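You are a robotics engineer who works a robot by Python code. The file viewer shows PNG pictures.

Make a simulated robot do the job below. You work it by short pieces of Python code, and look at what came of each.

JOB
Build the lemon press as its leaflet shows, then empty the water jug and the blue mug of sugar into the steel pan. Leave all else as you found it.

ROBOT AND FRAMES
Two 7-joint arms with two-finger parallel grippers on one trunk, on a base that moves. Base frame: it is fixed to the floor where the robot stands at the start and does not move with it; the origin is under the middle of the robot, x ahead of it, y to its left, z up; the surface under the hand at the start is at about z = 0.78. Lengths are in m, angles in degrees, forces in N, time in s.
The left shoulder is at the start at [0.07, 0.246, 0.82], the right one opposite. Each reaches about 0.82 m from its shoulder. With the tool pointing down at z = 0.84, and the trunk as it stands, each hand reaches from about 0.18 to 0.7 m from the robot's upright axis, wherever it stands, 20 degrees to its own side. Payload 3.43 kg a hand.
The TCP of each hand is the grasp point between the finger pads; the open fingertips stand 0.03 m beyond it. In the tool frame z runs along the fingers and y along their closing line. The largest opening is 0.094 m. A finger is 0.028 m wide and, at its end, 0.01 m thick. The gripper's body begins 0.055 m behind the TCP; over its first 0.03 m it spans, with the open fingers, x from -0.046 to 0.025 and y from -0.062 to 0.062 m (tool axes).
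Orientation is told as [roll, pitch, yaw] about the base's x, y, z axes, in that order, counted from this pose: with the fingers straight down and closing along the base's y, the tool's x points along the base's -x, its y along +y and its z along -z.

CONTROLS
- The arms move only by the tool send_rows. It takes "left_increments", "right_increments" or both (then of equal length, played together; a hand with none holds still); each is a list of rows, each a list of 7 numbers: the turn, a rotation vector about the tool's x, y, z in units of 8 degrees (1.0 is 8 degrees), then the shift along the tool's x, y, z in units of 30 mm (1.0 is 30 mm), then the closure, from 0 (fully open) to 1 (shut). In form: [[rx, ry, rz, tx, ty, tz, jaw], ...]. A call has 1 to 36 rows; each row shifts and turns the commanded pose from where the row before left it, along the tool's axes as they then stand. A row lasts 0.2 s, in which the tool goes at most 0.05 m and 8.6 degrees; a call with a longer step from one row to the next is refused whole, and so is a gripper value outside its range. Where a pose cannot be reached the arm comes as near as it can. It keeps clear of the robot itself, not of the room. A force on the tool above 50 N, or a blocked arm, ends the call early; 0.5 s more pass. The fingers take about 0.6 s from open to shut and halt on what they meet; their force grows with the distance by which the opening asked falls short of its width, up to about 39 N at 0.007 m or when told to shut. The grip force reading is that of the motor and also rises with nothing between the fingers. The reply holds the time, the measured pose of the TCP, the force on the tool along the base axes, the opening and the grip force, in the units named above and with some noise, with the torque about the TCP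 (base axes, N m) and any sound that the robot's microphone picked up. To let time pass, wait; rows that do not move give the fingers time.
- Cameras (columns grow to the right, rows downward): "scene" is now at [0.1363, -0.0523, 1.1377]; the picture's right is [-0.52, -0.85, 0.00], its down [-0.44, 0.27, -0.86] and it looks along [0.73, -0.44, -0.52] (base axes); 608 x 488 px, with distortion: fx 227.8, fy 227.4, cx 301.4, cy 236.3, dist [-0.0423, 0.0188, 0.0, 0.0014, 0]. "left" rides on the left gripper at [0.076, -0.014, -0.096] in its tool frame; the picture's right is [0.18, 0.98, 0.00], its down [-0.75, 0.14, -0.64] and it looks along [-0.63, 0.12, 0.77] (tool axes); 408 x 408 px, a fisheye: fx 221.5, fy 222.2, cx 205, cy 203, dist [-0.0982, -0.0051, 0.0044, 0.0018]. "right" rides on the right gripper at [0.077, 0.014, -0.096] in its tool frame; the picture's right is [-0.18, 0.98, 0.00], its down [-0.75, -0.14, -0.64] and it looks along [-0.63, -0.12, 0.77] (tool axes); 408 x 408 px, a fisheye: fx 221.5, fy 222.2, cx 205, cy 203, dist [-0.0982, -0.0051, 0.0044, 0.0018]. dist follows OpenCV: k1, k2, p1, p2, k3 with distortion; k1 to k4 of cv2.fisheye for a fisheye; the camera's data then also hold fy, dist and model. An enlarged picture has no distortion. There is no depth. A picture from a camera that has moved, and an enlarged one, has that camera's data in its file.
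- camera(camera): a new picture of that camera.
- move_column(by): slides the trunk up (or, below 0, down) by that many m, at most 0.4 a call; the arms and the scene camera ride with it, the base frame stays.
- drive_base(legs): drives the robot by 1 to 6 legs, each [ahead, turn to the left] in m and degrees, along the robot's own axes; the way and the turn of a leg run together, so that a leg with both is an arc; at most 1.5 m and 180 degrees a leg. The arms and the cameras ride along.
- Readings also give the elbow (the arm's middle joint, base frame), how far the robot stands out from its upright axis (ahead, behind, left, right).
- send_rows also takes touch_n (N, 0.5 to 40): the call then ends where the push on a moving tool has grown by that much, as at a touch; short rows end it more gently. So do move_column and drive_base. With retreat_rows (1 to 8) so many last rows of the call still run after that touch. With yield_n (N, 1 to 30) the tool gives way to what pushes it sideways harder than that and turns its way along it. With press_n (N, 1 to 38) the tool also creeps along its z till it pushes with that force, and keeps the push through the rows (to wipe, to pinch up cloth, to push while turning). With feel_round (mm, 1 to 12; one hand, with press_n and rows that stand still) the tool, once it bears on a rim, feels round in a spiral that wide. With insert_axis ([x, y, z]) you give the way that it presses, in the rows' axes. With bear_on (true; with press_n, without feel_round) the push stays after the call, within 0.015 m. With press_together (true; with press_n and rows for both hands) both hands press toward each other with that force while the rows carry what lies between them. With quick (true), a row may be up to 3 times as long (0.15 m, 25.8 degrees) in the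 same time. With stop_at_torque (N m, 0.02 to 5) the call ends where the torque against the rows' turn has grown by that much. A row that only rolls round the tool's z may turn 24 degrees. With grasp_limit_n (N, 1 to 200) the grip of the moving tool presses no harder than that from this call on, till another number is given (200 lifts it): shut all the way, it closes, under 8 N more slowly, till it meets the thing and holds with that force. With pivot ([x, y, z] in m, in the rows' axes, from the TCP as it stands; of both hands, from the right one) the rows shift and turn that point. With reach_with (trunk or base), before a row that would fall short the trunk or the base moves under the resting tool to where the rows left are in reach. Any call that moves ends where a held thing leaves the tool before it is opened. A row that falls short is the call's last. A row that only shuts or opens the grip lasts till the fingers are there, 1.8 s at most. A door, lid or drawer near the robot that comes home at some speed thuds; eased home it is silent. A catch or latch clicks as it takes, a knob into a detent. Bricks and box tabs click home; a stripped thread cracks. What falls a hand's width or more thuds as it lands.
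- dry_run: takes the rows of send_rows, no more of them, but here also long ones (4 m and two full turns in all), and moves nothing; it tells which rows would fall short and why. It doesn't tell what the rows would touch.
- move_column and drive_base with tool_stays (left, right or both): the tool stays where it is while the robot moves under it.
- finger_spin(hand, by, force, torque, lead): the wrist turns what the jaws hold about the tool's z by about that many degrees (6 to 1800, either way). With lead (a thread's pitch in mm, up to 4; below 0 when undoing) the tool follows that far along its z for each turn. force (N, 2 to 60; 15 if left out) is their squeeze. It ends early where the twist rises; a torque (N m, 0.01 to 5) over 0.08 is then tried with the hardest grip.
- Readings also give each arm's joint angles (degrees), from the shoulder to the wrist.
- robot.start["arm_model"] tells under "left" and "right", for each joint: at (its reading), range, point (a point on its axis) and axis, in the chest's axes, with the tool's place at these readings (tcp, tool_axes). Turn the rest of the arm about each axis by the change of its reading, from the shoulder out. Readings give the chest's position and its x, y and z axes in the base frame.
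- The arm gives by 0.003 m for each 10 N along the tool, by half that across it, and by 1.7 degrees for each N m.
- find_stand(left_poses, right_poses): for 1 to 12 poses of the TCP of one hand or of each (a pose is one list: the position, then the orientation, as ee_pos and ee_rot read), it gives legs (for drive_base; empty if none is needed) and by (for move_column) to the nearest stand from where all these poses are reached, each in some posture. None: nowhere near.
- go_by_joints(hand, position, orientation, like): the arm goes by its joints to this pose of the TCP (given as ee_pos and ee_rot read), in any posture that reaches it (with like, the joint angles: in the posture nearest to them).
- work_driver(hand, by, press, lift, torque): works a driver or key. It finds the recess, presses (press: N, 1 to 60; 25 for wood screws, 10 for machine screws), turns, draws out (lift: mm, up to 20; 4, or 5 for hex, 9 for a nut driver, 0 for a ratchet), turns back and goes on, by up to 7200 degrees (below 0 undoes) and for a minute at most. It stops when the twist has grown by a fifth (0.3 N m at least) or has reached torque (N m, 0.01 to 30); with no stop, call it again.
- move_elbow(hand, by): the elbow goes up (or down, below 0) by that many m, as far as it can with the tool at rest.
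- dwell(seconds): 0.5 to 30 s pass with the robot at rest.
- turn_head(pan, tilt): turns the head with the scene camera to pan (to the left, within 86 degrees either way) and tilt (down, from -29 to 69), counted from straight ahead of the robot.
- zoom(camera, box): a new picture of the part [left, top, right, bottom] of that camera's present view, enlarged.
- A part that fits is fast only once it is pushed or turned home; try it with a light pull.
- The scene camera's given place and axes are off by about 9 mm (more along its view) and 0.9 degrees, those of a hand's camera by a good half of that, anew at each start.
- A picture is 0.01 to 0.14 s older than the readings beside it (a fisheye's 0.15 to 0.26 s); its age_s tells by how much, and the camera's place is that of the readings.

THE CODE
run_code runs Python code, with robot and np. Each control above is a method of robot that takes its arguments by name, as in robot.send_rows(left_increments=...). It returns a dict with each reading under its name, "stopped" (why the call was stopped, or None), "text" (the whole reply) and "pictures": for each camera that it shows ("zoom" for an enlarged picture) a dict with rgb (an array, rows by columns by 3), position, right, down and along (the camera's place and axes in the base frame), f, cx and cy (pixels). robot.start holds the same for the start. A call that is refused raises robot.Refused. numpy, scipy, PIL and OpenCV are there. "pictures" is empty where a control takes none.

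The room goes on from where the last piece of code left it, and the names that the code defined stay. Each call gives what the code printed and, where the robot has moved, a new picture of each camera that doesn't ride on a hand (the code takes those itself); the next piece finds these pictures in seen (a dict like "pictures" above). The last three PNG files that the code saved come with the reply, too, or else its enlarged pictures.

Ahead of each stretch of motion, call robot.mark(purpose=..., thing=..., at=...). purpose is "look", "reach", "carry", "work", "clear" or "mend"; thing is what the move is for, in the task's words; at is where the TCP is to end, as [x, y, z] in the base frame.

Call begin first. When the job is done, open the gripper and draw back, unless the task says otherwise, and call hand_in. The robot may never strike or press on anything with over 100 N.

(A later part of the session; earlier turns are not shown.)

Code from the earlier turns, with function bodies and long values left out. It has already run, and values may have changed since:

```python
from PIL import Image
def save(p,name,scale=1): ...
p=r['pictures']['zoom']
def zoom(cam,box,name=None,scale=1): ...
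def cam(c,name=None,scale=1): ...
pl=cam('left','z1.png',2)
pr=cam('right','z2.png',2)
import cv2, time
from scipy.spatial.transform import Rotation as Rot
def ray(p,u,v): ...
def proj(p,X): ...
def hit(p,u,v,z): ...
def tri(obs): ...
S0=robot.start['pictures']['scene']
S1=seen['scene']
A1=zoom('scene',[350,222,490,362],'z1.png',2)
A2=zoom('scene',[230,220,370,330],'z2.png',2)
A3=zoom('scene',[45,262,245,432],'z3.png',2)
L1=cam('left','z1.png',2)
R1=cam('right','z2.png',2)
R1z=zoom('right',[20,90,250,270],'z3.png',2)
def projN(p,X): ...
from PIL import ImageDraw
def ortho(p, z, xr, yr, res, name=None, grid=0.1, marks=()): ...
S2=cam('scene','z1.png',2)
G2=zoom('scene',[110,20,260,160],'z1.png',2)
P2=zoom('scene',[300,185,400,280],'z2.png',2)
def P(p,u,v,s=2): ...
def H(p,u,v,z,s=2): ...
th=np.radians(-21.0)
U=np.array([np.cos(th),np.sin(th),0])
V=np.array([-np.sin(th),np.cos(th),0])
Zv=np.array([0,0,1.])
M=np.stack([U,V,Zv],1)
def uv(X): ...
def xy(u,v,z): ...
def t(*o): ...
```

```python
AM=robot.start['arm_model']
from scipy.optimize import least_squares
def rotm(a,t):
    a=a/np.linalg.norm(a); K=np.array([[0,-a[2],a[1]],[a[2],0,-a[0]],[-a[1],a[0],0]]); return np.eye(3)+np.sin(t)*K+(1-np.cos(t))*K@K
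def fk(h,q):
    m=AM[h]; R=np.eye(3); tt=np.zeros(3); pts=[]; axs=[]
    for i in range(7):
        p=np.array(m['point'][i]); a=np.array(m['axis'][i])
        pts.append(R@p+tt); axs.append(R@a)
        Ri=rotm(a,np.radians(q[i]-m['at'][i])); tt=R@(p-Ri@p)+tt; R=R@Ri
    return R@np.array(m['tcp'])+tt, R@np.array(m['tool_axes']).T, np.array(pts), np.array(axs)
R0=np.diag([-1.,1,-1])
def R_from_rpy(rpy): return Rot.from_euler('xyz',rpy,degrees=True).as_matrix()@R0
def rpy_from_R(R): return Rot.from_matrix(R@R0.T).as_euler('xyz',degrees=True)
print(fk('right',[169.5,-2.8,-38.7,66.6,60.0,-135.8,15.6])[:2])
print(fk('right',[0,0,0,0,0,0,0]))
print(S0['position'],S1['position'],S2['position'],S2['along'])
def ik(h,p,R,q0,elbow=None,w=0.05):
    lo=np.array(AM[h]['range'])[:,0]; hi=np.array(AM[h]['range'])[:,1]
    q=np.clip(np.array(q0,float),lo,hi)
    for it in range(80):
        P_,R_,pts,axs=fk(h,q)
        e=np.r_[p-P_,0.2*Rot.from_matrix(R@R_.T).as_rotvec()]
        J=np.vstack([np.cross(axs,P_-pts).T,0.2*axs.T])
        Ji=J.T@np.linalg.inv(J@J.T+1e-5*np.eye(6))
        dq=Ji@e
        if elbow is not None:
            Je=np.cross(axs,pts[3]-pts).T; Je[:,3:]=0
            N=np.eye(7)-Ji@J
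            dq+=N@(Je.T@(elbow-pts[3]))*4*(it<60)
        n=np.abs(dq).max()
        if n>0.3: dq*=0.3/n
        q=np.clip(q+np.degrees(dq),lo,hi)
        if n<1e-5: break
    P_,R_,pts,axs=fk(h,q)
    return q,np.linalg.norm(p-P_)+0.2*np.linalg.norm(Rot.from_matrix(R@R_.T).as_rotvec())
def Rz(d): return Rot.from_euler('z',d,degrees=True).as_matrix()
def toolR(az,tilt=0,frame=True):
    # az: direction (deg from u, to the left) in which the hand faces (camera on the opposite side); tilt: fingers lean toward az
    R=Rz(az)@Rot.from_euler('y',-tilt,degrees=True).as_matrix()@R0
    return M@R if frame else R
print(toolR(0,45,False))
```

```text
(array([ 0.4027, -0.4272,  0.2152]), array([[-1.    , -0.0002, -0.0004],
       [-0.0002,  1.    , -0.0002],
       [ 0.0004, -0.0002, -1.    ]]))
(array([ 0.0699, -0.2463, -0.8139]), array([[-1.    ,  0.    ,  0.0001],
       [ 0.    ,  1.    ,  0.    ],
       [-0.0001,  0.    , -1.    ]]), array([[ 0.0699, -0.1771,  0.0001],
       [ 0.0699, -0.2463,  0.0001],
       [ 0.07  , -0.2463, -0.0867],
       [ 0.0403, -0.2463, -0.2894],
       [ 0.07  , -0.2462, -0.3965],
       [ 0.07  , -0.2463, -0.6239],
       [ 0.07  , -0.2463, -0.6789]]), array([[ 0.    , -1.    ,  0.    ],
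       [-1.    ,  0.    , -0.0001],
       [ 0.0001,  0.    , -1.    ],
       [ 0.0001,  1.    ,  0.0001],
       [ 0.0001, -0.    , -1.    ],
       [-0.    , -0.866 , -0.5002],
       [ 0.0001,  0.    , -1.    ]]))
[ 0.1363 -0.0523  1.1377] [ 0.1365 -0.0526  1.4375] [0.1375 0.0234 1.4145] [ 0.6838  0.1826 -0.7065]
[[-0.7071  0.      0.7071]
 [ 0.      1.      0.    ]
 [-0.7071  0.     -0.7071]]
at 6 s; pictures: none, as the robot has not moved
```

```python
Z0=p
print(R1z['along'],R1['along'],{k:v for k,v in R1z.items() if k!='rgb'})
for q in (S0,S1,S2,Z0,A1,A2,A3,G2,P2): q['cam']='scene'
for q in (pl,L1): q['cam']='left'
for q in (pr,R1,R1z): q['cam']='right'
def cam(c,name=None,scale=1):
    r=robot.camera(camera=c); p=r['pictures'][c]; p['cam']=c
    if name: save(p,name,scale)
    return p
def zoom(c,box,name=None,scale=1):
    r=robot.zoom(camera=c,box=[float(b) for b in box]); p=r['pictures']['zoom']; p['cam']=c
    if name: save(p,name,scale)
    return p
LTL=np.array([0.638,-0.097,1.025]);LTR=np.array([0.55,-0.516,1.018]);LBL=np.array([0.488,-0.063,0.776]);LBR=np.array([0.395,-0.47,0.773])
ex=(LTR-LTL+LBR-LBL);ex[2]=0;ex/=np.linalg.norm(ex); ey=(LBL-LTL+LBR-LTR); ey-=ex*(ey@ex); ey/=np.linalg.norm(ey)
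LO=(LTL+LTR+LBL+LBR)/4
def planewarp(p,O,ex,ey,w,h,res):
    a=np.arange(-w/2,w/2,res); b=np.arange(-h/2,h/2,res)
    X=O+a[None,:,None]*ex+b[:,None,None]*ey
    u,v=projN(p,X)
    im=cv2.remap(p['rgb'],u.astype(np.float32),v.astype(np.float32),cv2.INTER_CUBIC)
    return im,u,v
Z2=zoom('scene',[350,210,608,400]); RZ1=zoom('right',[170,70,350,190]); LZ1=zoom('left',[0,60,80,150])
ims=[planewarp(q,LO,ex,ey,0.48,0.36,0.001)[0] for q in (Z0,A2,Z2,RZ1,LZ1,pr)]
Image.fromarray(np.vstack([np.hstack(ims[:3]),np.hstack(ims[3:])])).save('z1.png')
```

```text
[ 0.6312 -0.1185 -0.7665] [ 0.6312 -0.1185 -0.7665] {'position': array([ 0.3273, -0.4148,  1.4312]), 'right': array([0.1851, 0.9827, 0.0006]), 'down': array([ 0.7532, -0.1423,  0.6423]), 'along': array([ 0.6312, -0.1185, -0.7665]), 'f': 210.7, 'cx': 358.2, 'cy': 259.7, 'age_s': 0.17}
at 6 s; pictures: z1.png
```

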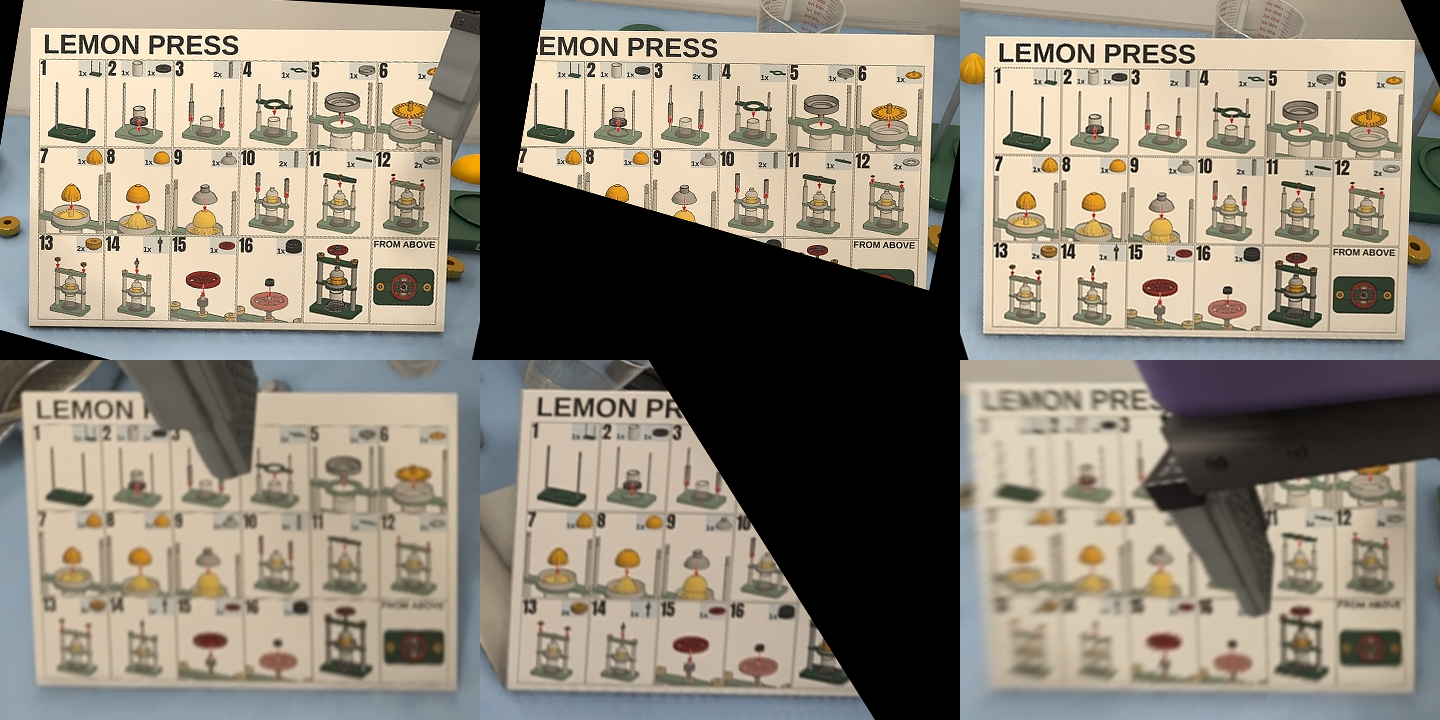

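```python
CAL={c:np.zeros(6) for c in ('scene','left','right')}
def corr(p,c=None,extra=None):
    c=CAL[p['cam']] if c is None else c
    A=np.stack([p['right'],p['down'],p['along']],1)
    u_,s_,vt=np.linalg.svd(A); A=u_@vt
    pos=p['position']+A@c[:3]; A2=A@Rot.from_rotvec(c[3:]).as_matrix()
    if extra is not None:
        pos=pos+extra[:3]; A2=Rot.from_rotvec(extra[3:]).as_matrix()@A2
    q=dict(p); q['position']=pos; q['right'],q['down'],q['along']=A2.T
    return q
RES=0.0007; LW,LH=0.48,0.36
TM,TU,TV=planewarp(Z2,LO,ex,ey,LW,LH,RES)
def gray(im,s=1.0):
    g=cv2.cvtColor(im,cv2.COLOR_RGB2GRAY).astype(np.float32); return cv2.GaussianBlur(g,(0,0),s)
TG=gray(TM)
mask=np.zeros(TG.shape,np.uint8); mask[int(0.05/RES):int(0.325/RES),int(0.04/RES):int(0.43/RES)]=1
FE=cv2.goodFeaturesToTrack(gray(TM,2),140,0.03,22,mask=mask,blockSize=9)[:,0].round().astype(int)
TRAY=np.array([[TU[y,x],TV[y,x]] for x,y in FE])
def ncc(G,x,y,T,sr):
    h=T.shape[0]//2
    x0,y0=max(x-h-sr,0),max(y-h-sr,0); W=G[y0:y+h+sr+1,x0:x+h+sr+1]
    if W.shape[0]<T.shape[0]+3 or W.shape[1]<T.shape[1]+3: return None
    c=cv2.matchTemplate(W,T,cv2.TM_CCOEFF_NORMED); j,i=np.unravel_index(c.argmax(),c.shape)
    if i in(0,c.shape[1]-1) or j in(0,c.shape[0]-1): return None
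    dx=0.5*(c[j,i-1]-c[j,i+1])/(c[j,i-1]-2*c[j,i]+c[j,i+1]); dy=0.5*(c[j-1,i]-c[j+1,i])/(c[j-1,i]-2*c[j,i]+c[j+1,i])
    return x0+i+h+dx,y0+j+h+dy,c[j,i]
def matchleaf(p):
    q=corr(p)
    im,u,v=planewarp(q,LO,ex,ey,LW,LH,RES); G=gray(im); h=20; TB=gray(TM,1.5)
    a=[];b=[]
    for x,y in FE:
        m=ncc(G,x,y,TB[y-h:y+h+1,x-h:x+h+1],35)
        if m and m[2]>0.7: a.append((x,y)); b.append(m[:2])
    if len(a)<8: return None
    Hm,inl=cv2.findHomography(np.float32(a),np.float32(b),cv2.RANSAC,2.0)
    if Hm is None or inl.sum()<8: return None
    G2_=cv2.warpPerspective(G,Hm,G.shape[::-1],flags=cv2.INTER_LINEAR|cv2.WARP_INVERSE_MAP)
    out=[]; h=16
    for k,(x,y) in enumerate(FE):
        m=ncc(G2_,x,y,TB[y-h:y+h+1,x-h:x+h+1],4)
        if m and m[2]>0.85 and np.hypot(m[0]-x,m[1]-y)<1.5:
            w=Hm@np.array([m[0],m[1],1]); w=w[:2]/w[2]
            X=LO+(w[0]*RES-LW/2)*ex+(w[1]*RES-LH/2)*ey
            out.append((k,*proj(q,X)))
    return np.array(out)
LEAF=[]
def addleaf(p):
    m=matchleaf(p)
    if m is not None and len(m)>=8: LEAF.append((p,m)); return len(m)
    return 0
print([addleaf(q) for q in (Z0,A1,A2,A3,S1,RZ1,R1z,LZ1,pr)])
LN=np.cross(ex,ey)
PTS={}  # name -> list of (pic,u,v)
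LP=np.zeros(3)
def raysN(p,uvs): return np.array([ray(p,*w) for w in uvs])
Z2x=np.c_[(TRAY[:,0]-Z2['cx'])/Z2['f'],(TRAY[:,1]-Z2['cy'])/Z2['f'],np.ones(len(TRAY))]
def key(p): return (p['cam'],)+tuple(np.round(np.r_[p['position'],p['along']]/0.002).astype(int))
POSES=[]
def pose_id(p):
    w=np.r_[p['position'],p['along'],p['right']]
    for i,(c,w2) in enumerate(POSES):
        if c==p['cam'] and np.abs(w-w2).max()<1e-6: return i
    POSES.append((p['cam'],w)); return len(POSES)-1
EXTRA_RES=[]
def BA(verbose=True):
    global LP,WP,PE
    names=list(PTS); cams=['scene','left','right']
    pics=[Z2]+[p for p,m in LEAF]+[o[0] for n in names for o in PTS[n]]
    ids=sorted({pose_id(p) for p in pics}); idx={i:k for k,i in enumerate(ids)}
    pid={id(p):idx[pose_id(p)] for p in pics}
    X0=[tri([(corr(p),u,v) for p,u,v in PTS[n]])[0] for n in names]
    x0=np.r_[np.concatenate([CAL[c] for c in cams]),LP,np.zeros(6*len(ids)),np.ravel(X0),EXP0]
    n0=21; n1=n0+6*len(ids); n2=n1+3*len(names)
    sg=np.r_[[0.005]*3,[0.009]*3,[0.003]*3,[0.0055]*3,[0.003]*3,[0.0055]*3]
    def f(x,rep=False):
        C={c:x[6*i:6*i+6] for i,c in enumerate(cams)}; E=x[n0:n1].reshape(-1,6); cache={}
        def cp(p):
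            if id(p) not in cache: cache[id(p)]=corr(p,C[p['cam']],E[pid[id(p)]] if id(p) in pid else None)
            return cache[id(p)]
        r=[x[:18]/sg,(E/np.r_[[0.0004]*3,[0.0007]*3]).ravel()]
        z=cp(Z2); D=Z2x@np.stack([z['right'],z['down'],z['along']]); n=LN+x[18]*ex+x[19]*ey; O=LO+x[20]*LN
        Xs=z['position']+D*(((O-z['position'])@n)/(D@n))[:,None]
        for p,m in LEAF:
            u,v=projN(cp(p),Xs[m[:,0].astype(int)]); e=np.r_[u-m[:,1],v-m[:,2]]
            r.append(e/(0.4*max(1,np.sqrt(len(m)/15))))
            if rep: print('leaf',p['cam'],len(m),'rms px %.2f'%np.sqrt((e**2).mean()))
        W=x[n1:n2].reshape(-1,3)
        for n_,X in zip(names,W):
            es=[]
            for p,u,v in PTS[n_]:
                e=proj(cp(p),X)-(u,v); r.append(e/0.7); es.append(np.hypot(*e))
            if rep: print(n_,uv(X).round(4),np.round(es,1))
        for g in EXTRA_RES: r.append(g(cp,x[n2:],dict(zip(names,W)),rep))
        return np.concatenate(r)
    s=least_squares(f,x0,loss='soft_l1',x_scale=0.001,max_nfev=30)
    x=s.x
    for i,c in enumerate(cams): CAL[c]=x[6*i:6*i+6]
    LP=x[18:21]; WP=dict(zip(names,x[n1:n2].reshape(-1,3))); PE=x[n0:n1].reshape(-1,6); EXP0[:]=x[n2:]
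    sd=np.sqrt(np.diag(np.linalg.pinv(s.jac.T@s.jac)))
    if verbose: f(x,True)
    for i,c in enumerate(cams): print(c,'mm',(CAL[c][:3]*1e3).round(1),'deg',np.degrees(CAL[c][3:]).round(2),'sd',(sd[6*i:6*i+3]*1e3).round(1),np.degrees(sd[6*i+3:6*i+6]).round(2))
    print('pose err rms',np.sqrt((PE**2).mean(0))*1e3,'extra',EXP0)
EXP0=np.zeros(0)
PTS['rodR']=[P(A1,568,84),P(R1z,433,464)]
PTS['rodL']=[P(A1,279,119),P(R1z,588,482)]
for i,(a,b) in enumerate(zip([(636,495),(741,481),(843,466),(942,453)],[(480,293),(427,283),(372,271),(318,262)])): PTS['sl%d'%i]=[P(A1,*a),P(R1z,*b)]
PTS['wa0']=[P(A1,428,673),P(R1z,584,283)];PTS['wa1']=[P(A1,731,692),P(R1z,465,226)];PTS['nutB']=[P(A1,266,629),P(R1z,636,323)]
PTS['nutA']=[P(A3,1019,421),P(P2,706,835),P(L1,140,237),P(pl,27,337)]
PTS['bar']=[P(A3,634,737),P(P2,108,887),P(L1,244,188),P(pl,123,276)]
PTS['wheel']=[P(A1,464,261),P(R1z,467,458)]
BA()
```

```text
[139, 31, 91, 14, 139, 127, 46, 72, 78]
leaf scene 139 rms px 0.08
leaf scene 31 rms px 0.06
leaf scene 91 rms px 0.13
leaf scene 14 rms px 0.04
leaf scene 139 rms px 0.29
leaf right 127 rms px 0.15
leaf right 46 rms px 0.13
leaf left 72 rms px 0.11
leaf right 78 rms px 0.19
rodR [ 0.7646 -0.5372  1.021 ] [0.5 1.8]
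rodL [ 0.7513 -0.3663  1.0255] [0.2 0.6]
sl0 [ 0.6181 -0.5227  0.8686] [0.2 0.7]
sl1 [ 0.6182 -0.5817  0.8681] [0.2 0.6]
sl2 [ 0.6176 -0.6393  0.8695] [0.3 1.3]
sl3 [ 0.6178 -0.6973  0.8688] [0.3 0.8]
wa0 [ 0.6075 -0.4269  0.7681] [0.1 0.4]
wa1 [ 0.5697 -0.5738  0.7688] [0.1 0.5]
nutB [ 0.6448 -0.3535  0.7729] [0.1 0.5]
nutA [0.6402 0.1868 0.7743] [0.5 0.3 0.4 0.3]
bar [0.4946 0.3377 0.7817] [0.3 0.  0.3 0.9]
wheel [ 0.9563 -0.6564  0.7465] [0.4 3.2]
scene mm [ 9.1  4.8 -7.4] deg [ 0.24 -0.33 -0.3 ] sd [1.8 4.7 3.7] [0.08 0.19 0.15]
left mm [ -0.3 -11.    8.3] deg [-0.1  -0.17 -0.5 ] sd [2.3 5.  5. ] [0.13 0.21 0.2 ]
right mm [-4.5 -5.1  8.4] deg [0.16 0.45 0.19] sd [3.  3.8 5.1] [0.11 0.19 0.19]
pose err rms [0.1226 0.1516 0.7957 0.4516 0.232  0.2607] extra []
at 6 s; pictures: none, as the robot has not moved
```

```python
TZ=0.768
def segd(X,a,b):
    a=np.array(a,float);b=np.array(b,float); t_=np.clip(((X-a)@(b-a))/((b-a)@(b-a)),0,1); return np.linalg.norm(X-a-t_[:,None]*(b-a),axis=1)
def cyld(X,u,v,r,z0,z1):
    dr=np.hypot(X[:,0]-u,X[:,1]-v)-r; dz=np.maximum(X[:,2]-z1,z0-X[:,2])
    return np.where((dr>0)&(dz>0),np.hypot(dr,dz),np.maximum(dr,dz))
def boxd(X,O,A,hs):
    d=np.abs((X-O)@A)-hs; return np.linalg.norm(np.maximum(d,0),axis=1)+np.minimum(d.max(1),0)
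LA=np.stack([uv(ex),uv(ey),uv(LN)],1)
OBS={
 'leaflet':lambda X: boxd(X,uv(LO),LA,np.array([0.215,0.155,0.004])),
 'leafstand':lambda X: boxd(X,np.array([0.60,-0.08,0.80]),np.stack([uv(ex),np.cross(Zv,uv(ex)),Zv],1),np.array([0.215,0.095,0.04])),
 'rodL':lambda X: cyld(X,0.752,-0.368,0.005,0.77,1.025),
 'rodR':lambda X: cyld(X,0.76,-0.535,0.005,0.77,1.025),
 'back':lambda X: 1.035-X[:,0],
 'rwall':lambda X: X[:,1]+0.865,
 'table':lambda X: boxd(X,np.array([0.73,0.17,TZ-0.02]),np.eye(3),np.array([0.305,1.03,0.02])),
 'jug':lambda X: cyld(X,0.905,-0.21,0.06,TZ,TZ+0.17),
 'mug':lambda X: cyld(X,0.77,-0.68,0.043,TZ,TZ+0.10),
 'pan':lambda X: np.minimum(cyld(X,0.77,0.338,0.09,TZ,TZ+0.09),segd(X,(0.66,0.37,TZ+0.08),(0.88,0.31,TZ+0.08))-0.03),
}
for i,v_ in enumerate((-0.523,-0.582,-0.639,-0.697)): OBS['sl%d'%i]=(lambda v_: lambda X: cyld(X,0.618,v_,0.011,TZ,0.87))(v_)
def boxpts(x,y,z,st=0.012):
    g=np.meshgrid(*[np.linspace(a,b,max(2,int((b-a)/st)+2)) for a,b in (x,y,z)]); return np.stack([a.ravel() for a in g],1)
def handpts(h,w=0.094):
    s=1 if h=='right' else -1
    F=[boxpts((-0.014,0.014),(w/2,w/2+0.01),(0.005,0.03)),boxpts((-0.014,0.014),(w/2,w/2+0.015),(-0.055,0.005))]
    F+= [f*[1,-1,1] for f in F]
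    body=np.vstack([boxpts((-0.025,0.025),(-0.062,0.062),(-0.115,-0.055)),boxpts((-0.046,-0.025),(-0.03,0.03),(-0.1,-0.06))])
    return np.vstack(F),body,np.array([[0.087,0.016*s,-0.108,0.03],[0.06,0.012*s,-0.13,0.015],[0,0,-0.135,0.047]])
def clearance(h,q,st,w=0.094,skip=(),ret=False):
    # st=(u,v,heading from u,chest z)
    P_,R_,pts,axs=fk(h,q); Rb=Rz(st[2]); T=np.array([st[0],st[1],st[3]])
    S=[]
    for a,b,r0,r1 in ((pts[1],pts[3],0.075,0.06),(pts[3],pts[4],0.06,0.055),(pts[4],pts[5],0.055,0.042),(pts[5],pts[6],0.045,0.045)):
        for t_ in np.linspace(0,1,8): S.append(np.r_[a+t_*(b-a),r0+t_*(r1-r0)])
    S=np.array(S); F,B,C=handpts(h,w)
    parts={'arm':(S[:,:3],S[:,3]),'fing':(F@R_.T+P_,0),'body':(B@R_.T+P_,0),'cam':(C[:,:3]@R_.T+P_,C[:,3])}
    out=[]
    for pn,(X,r) in parts.items():
        Xw=X@Rb.T+T
        for n,f in OBS.items():
            if n in skip or (pn=='fing' and n=='table'): continue
            out.append(((f(Xw)-r).min(),pn,n))
    out.sort()
    return out
def tochest(pu,Ru,st):
    Rb=Rz(st[2]); return Rb.T@(np.array(pu)-[st[0],st[1],st[3]]),Rb.T@Ru
rng=np.random.default_rng(0)
def sols(h,pu,Ru,st,n=14):
    p_,R_=tochest(pu,Ru,st); lo=np.array(AM[h]['range'])[:,0]; hi=np.array(AM[h]['range'])[:,1]; out=[]
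    for i in range(n):
        q,e=ik(h,p_,R_,lo+(hi-lo)*rng.uniform(0.1,0.9,7))
        if e<0.001: out.append(q)
    return out
KEY={'coaster':((0.95,-0.376,0.80),0,0),'coasterT':((0.94,-0.376,0.80),0,25),'place':((0.756,-0.45,0.83),0,0),'placeT':((0.74,-0.45,0.83),0,30),'glass':((0.483,-0.79,0.86),-90,30),
 'sleeve':((0.605,-0.70,0.86),0,50),'slLlow':((0.74,-0.368,0.88),20,50),'slLhigh':((0.74,-0.368,1.13),20,50),'nutL':((0.752,-0.368,1.06),0,0),'funnel':((0.53,-0.47,0.84),0,0),'wheel':((0.93,-0.64,0.80),0,20),'top':((0.756,-0.45,1.15),0,0)}
for st in [(0.13,-0.36,45,1.15),(0.13,-0.42,60,1.15),(0.13,-0.52,90,1.15)]:
    print(st)
    for k,(pu,az,tl) in KEY.items():
        ss=sols('right',pu,toolR(az,tl,False),st,8)
        if not ss: print('  ',k,'none'); continue
        cl=[clearance('right',q,st,0.094 if k[:2]!='sl' else 0.02,skip=('sl3',) if k=='sleeve' else ('rodL',) if k[:3] in('slL','nut') else ())[0] for q in ss]; b=int(np.argmax([c[0] for c in cl]))
        print('  ',k,len(ss),ss[b].round(),'%.3f'%cl[b][0],cl[b][1:])
```

```text
(0.13, -0.36, 45, 1.15)
   coaster 2 [  68.   29. -132.   11.  -64.   95.  159.] -0.025 ('arm', 'rodL')
   coasterT 4 [ 97.  64.  47.  69. -86. -48.  75.] 0.016 ('arm', 'rodR')
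   place 7 [140.  33. -27. 106.  -3. -28.  20.] 0.015 ('fing', 'rodL')
   placeT 4 [ 164.   59.  -33.  127. -131.  -45.  132.] 0.015 ('fing', 'rodL')
   glass 6 [  26.  147.   67.  139. -127.  -41.  171.] 0.048 ('fing', 'rwall')
   sleeve 7 [ 170.   52. -100.  136.  -78.   80.  -17.] 0.025 ('fing', 'sl2')
   slLlow 6 [  -3.  -23. -143.  135.  -24.   83.  134.] 0.040 ('body', 'leaflet')
   slLhigh 2 [   2.   57. -146.  139.   -2.  131.  172.] 0.089 ('arm', 'sl2')
   nutL 5 [ 141.   84.   52.  105.   53.  127. -159.] 0.045 ('fing', 'leaflet')
   funnel none
   wheel 5 [  25.   30. -119.   64. -151.  -99.    9.] -0.003 ('cam', 'mug')
   top 4 [  98.  -14. -113.  100. -164.  148.   74.] 0.097 ('fing', 'rodL')
(0.13, -0.42, 60, 1.15)
   coaster 5 [ 97.  63.  29.  43. -23. -70.  43.] 0.038 ('cam', 'back')
   coasterT 4 [ 119.   81.   25.   78.   62.   50. -125.] 0.011 ('arm', 'rodR')
   place 6 [ 170.   53.  -48.  112.  118.   34. -143.] 0.015 ('fing', 'rodL')
   placeT 8 [ 80. -23. -65. 132. -55.  71.  95.] 0.015 ('fing', 'rodL')
   glass 4 [ 59.  28. -48. 141. 164. -82.  -5.] 0.048 ('fing', 'rwall')
   sleeve 7 [  37.  146.   38.  137.  131.  -60. -172.] 0.025 ('fing', 'sl2')
   slLlow 7 [103. -23. -48. 139. -29.  72.  50.] 0.040 ('body', 'leaflet')
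   slLhigh 3 [  65.  -23. -130.  144.  -97.  129.   80.] 0.105 ('fing', 'leaflet')
   nutL 3 [  76.  -11. -118.  111. -160.  164.   70.] 0.045 ('fing', 'leaflet')
   funnel none
   wheel 7 [ -29.   44. -121.   72. -110.  -88.   33.] -0.003 ('cam', 'mug')
   top 4 [ 131.  -11.  -90.  106. -164.  104.  113.] 0.097 ('fing', 'rodL')
(0.13, -0.52, 90, 1.15)
   coaster 5 [170.  82. -65.  44.  -0. -64.  31.] 0.038 ('cam', 'back')
   coasterT 6 [ 170.   67.  -73.   79.  133.   14. -137.] 0.014 ('arm', 'rodL')
   place 6 [-35. 135. 102. 112.  67. -37. -34.] 0.015 ('fing', 'rodL')
   placeT 5 [170.  46. -85. 132. -16.  33.   4.] 0.015 ('fing', 'rodL')
   glass 3 [ 31. 147.  16. 135.  -8.  24.  32.] 0.048 ('fing', 'rwall')
   sleeve 3 [ 21.  17. -11. 132. -20. 135.  54.] 0.025 ('fing', 'sl2')
   slLlow 4 [ 59. 143.  66. 140. -15.  57. -74.] 0.040 ('body', 'leaflet')
   slLhigh none
   nutL 2 [  76.   21. -109.  113.  164. -160.   30.] 0.045 ('fing', 'leaflet')
   funnel none
   wheel 4 [ -66.   28. -104.   68.  -93.  -71.   31.] -0.003 ('cam', 'mug')
   top 4 [  84.  147.  122.  106.  -10. -155.  120.] 0.097 ('fing', 'rodL')
at 6 s; pictures: none, as the robot has not moved
```

```python
def orthoUV(p,z,ur,vr,res,name=None,grid=0.1,c=True):
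    q=corr(p) if c else p
    us=np.arange(ur[1],ur[0],-res); vs=np.arange(vr[1],vr[0],-res)
    X=np.stack([np.repeat(us[:,None],len(vs),1),np.repeat(vs[None],len(us),0),np.full((len(us),len(vs)),z)],-1)@M.T
    u,v=projN(q,X)
    I=Image.fromarray(cv2.remap(p['rgb'],u.astype(np.float32),v.astype(np.float32),cv2.INTER_CUBIC))
    if grid:
        d=ImageDraw.Draw(I,'RGBA')
        for x in np.arange(np.ceil(ur[0]/grid)*grid,ur[1],grid):
            r_=(ur[1]-x)/res; d.line([(0,r_),(I.width,r_)],fill=(255,0,0,70)); d.text((2,r_),'%.3f'%x,fill=(255,0,0,255))
        for y in np.arange(np.ceil(vr[0]/grid)*grid,vr[1],grid):
            c_=(vr[1]-y)/res; d.line([(c_,0),(c_,I.height)],fill=(255,0,0,70)); d.text((c_+2,2),'%.3f'%y,fill=(255,0,0,255))
    if name: I.save(name)
    return I
orthoUV(R1,0.0,(-0.5,0.7),(-1.1,0.5),0.002,'z1.png')
orthoUV(R1z,TZ,(0.35,1.1),(-0.95,-0.1),0.0008,'z2.png',0.05)
```

```text
at 6 s; pictures: z1.png, z2.png
```

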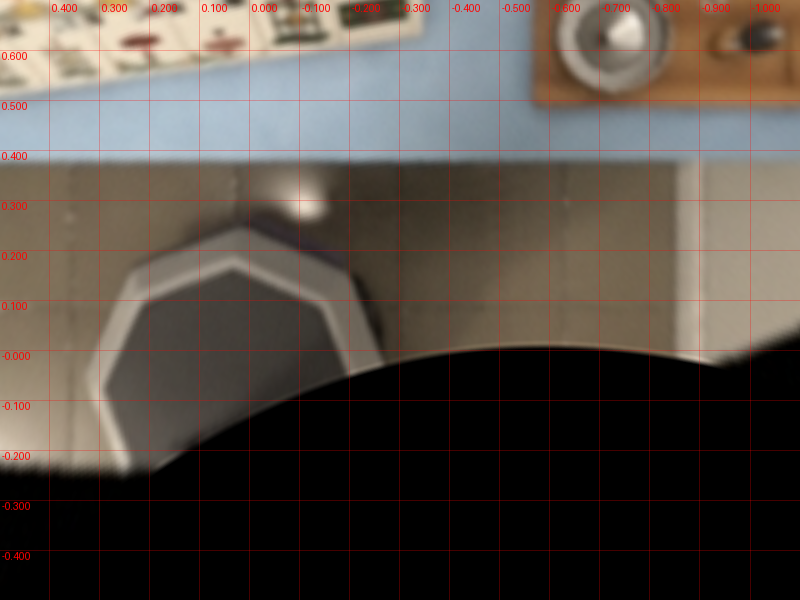

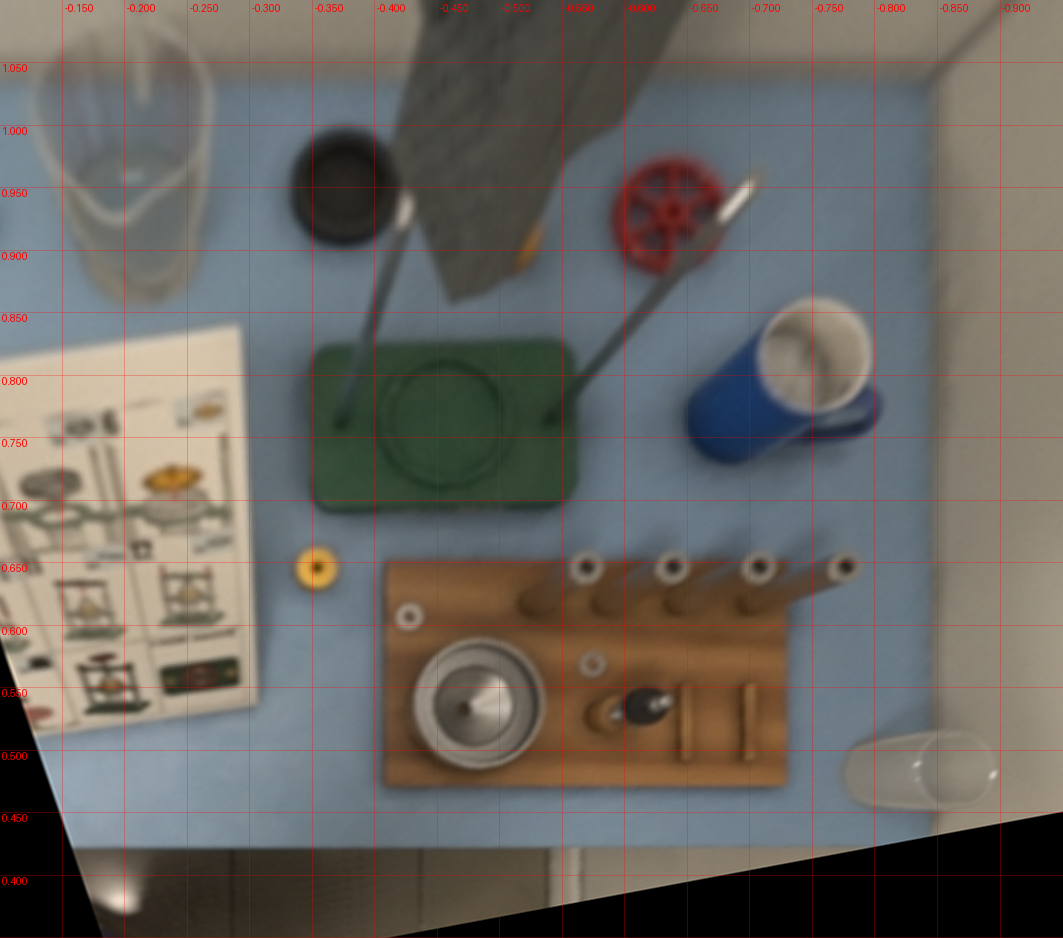

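```python
ST={}
def upd(r,show=True):
    for k,v in r.items():
        if k not in('pictures','text'): ST[k]=v
    if show: brief(r)
    return r
def stand():
    x,y,h=ST['robot x, y, heading']; c=np.array(ST['chest position']); w=uv(c); ax=np.array(ST['chest axes'][0])
    return (w[0],w[1],np.degrees(np.arctan2(ax[1],ax[0]))+21.0,c[2])
def pose(h='right'): return np.array(ST[h+'_ee_pos']),R_from_rpy(ST[h+'_ee_rot'])
def azt(R):
    Ru=M.T@R; y=Ru[:,1]; az=np.degrees(np.arctan2(-y[0],y[1])); f=np.array([np.cos(np.radians(az)),np.sin(np.radians(az)),0])
    return np.array([az,np.degrees(np.arctan2(Ru[:,2]@f,-Ru[2,2])),np.degrees(np.arcsin(y[2]))])
def brief(r=None,h='right'):
    p_,R_=pose(h)
    print('t',ST['clock'],'uvz',uv(p_).round(4),'az,tilt,roll',azt(R_).round(1),'F',uv(ST[h+'_force']).round(1),'T',uv(ST[h+'_wrist_torque']).round(2),'w',ST[h+'_width'],'g',ST[h+'_grip_force'])
    print('   q',ST[h+'_joint angles'],'elbow',uv(ST[h+'_elbow']).round(3),'stand',np.round(stand(),3))
    if r is not None:
        if r.get('stopped'): print('   STOPPED:',r['stopped'])
        known=('clock','left_','right_','trunk travel','robot x','stands out','chest','head pan')
        for l in r['text'].split('\n'):
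            if l.strip() and not l.startswith(known): print('   >',l)
robot.mark(purpose='reach',thing='the stand before the lemon press base',at=xy(0.68,-0.32,1.335).tolist())
upd(robot.drive_base(legs=[[0,83],[-0.412,0],[0,-49]]))
upd(robot.turn_head(pan=-55,tilt=42))
```

```text
t 14.9 uvz [ 0.6862 -0.3109  1.3362] az,tilt,roll [55.8  0.   0. ] F [ 0.1 -0.2  0.3] T [ 0.02 -0.02 -0.01] w 0.0941 g 0.1
   q [169.6, -2.7, -38.6, 66.4, 60.0, -136.0, 15.9] elbow [ 0.396 -0.426  1.401] stand [ 0.107 -0.405 55.904  1.118]
t 16.7 uvz [ 0.6863 -0.3112  1.3361] az,tilt,roll [55.8  0.   0. ] F [-0.5  0.5 -0.4] T [0.02 0.01 0.01] w 0.0941 g 0.0
   q [169.6, -2.7, -38.6, 66.4, 60.0, -136.0, 15.8] elbow [ 0.396 -0.426  1.401] stand [ 0.107 -0.406 55.896  1.118]
at 17 s; pictures: scene
```

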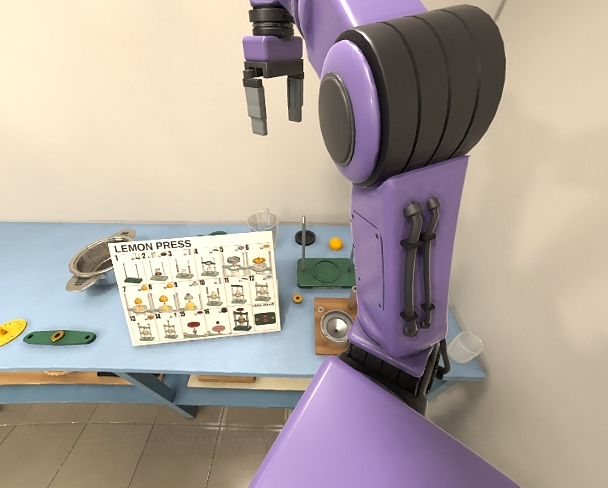

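```python
S3=seen['scene'];S3['cam']='scene'
def zc(c,X,half,name=None,scale=2,ref=None):
    # zoom centred on the world point X
    ref=ref or cam(c)
    u,v=proj(corr(ref),X); Hh,W=ref['rgb'].shape[:2]; hy=half*Hh/W
    u=np.clip(u,half,W-1-half); v=np.clip(v,hy,Hh-1-hy)
    p=zoom(c,[u-half,v-hy,u+half,v+hy],name,scale); p['tool']=pose(c if c!='scene' else 'right'); return p
Z3=zoom('scene',[105,225,295,360]); G3=zoom('scene',[215,30,345,140],'z1.png',2); B3=zoom('scene',[270,205,390,310],'z2.png',2)
G3['tool']=pose()
R3=cam('right','z3.png',2)
print(addleaf(Z3))
```

```text
140
at 17 s; pictures: z1.png, z2.png, z3.png
```

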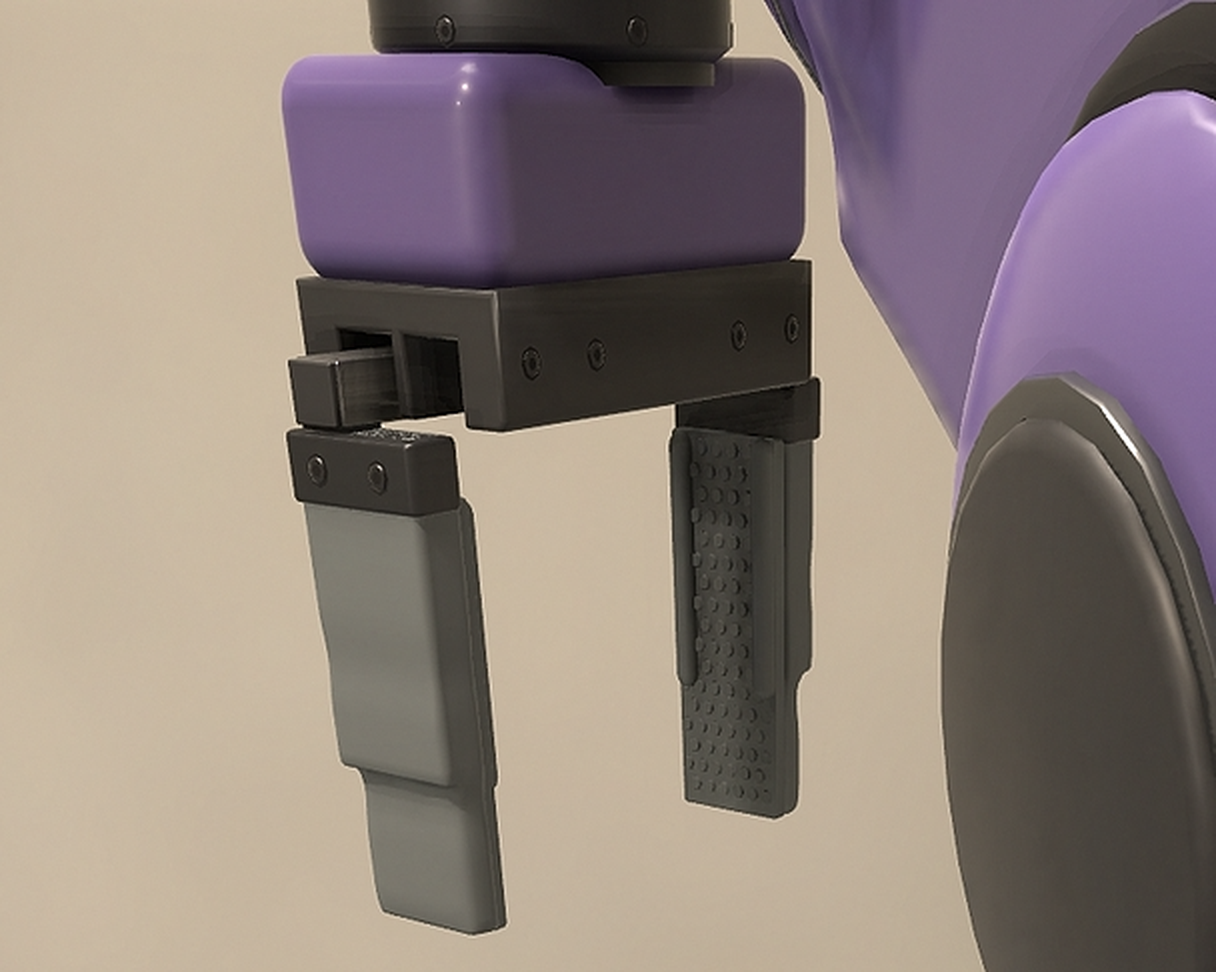

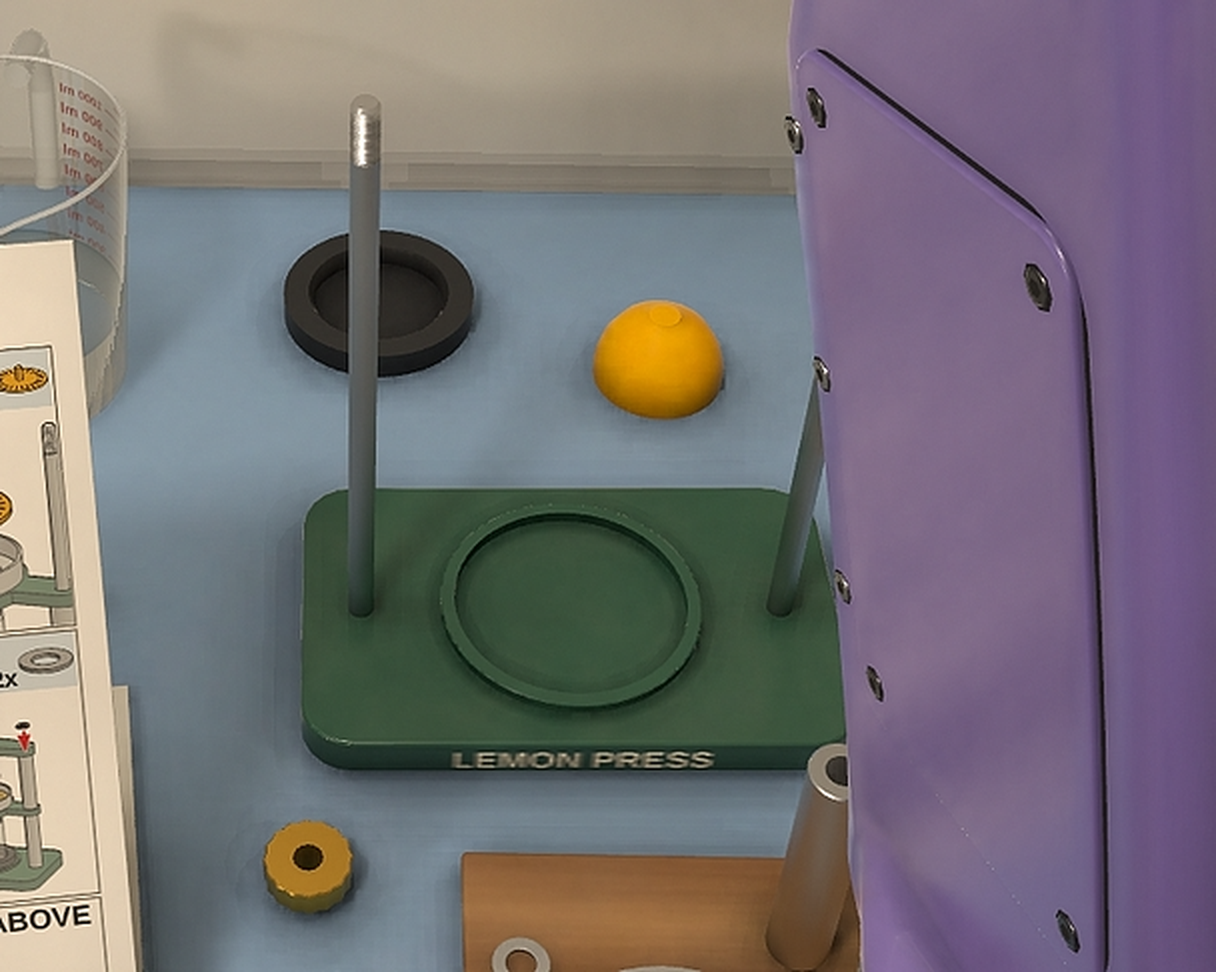

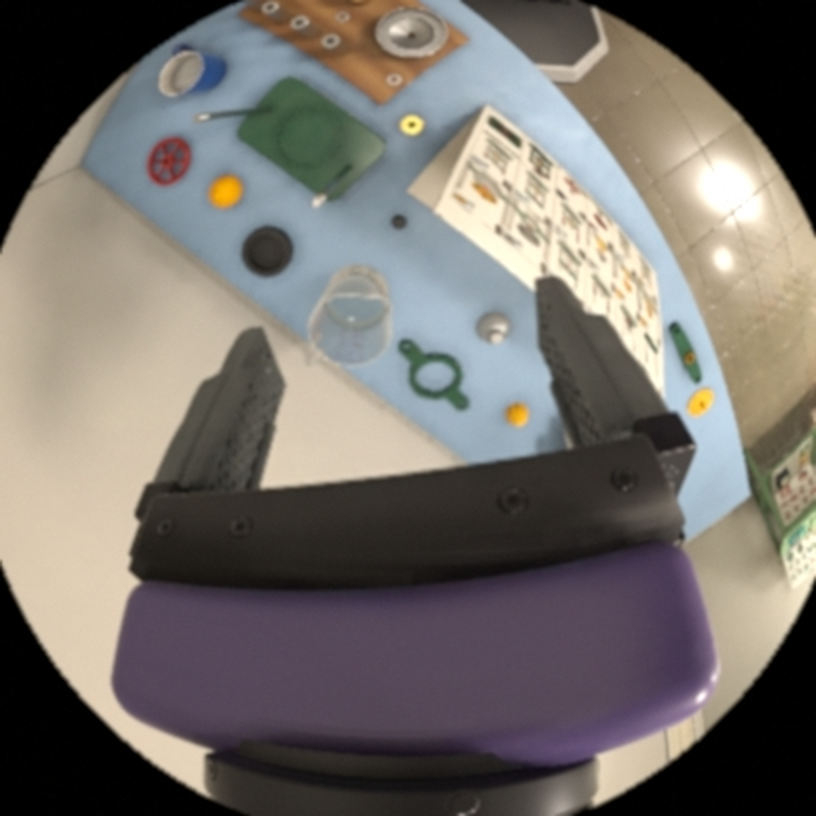

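```python
F1=zoom('right',[60,150,200,290],'z1.png',2.5); F2=zoom('right',[225,125,365,265],'z2.png',2.5)
RZ3=zoom('right',[210,45,335,190]); print(addleaf(RZ3))
RB3=zoom('right',[90,30,220,150],'z3.png',2.5)
F1['tool']=F2['tool']=pose()
```

```text
114
at 17 s; pictures: z1.png, z2.png, z3.png
```

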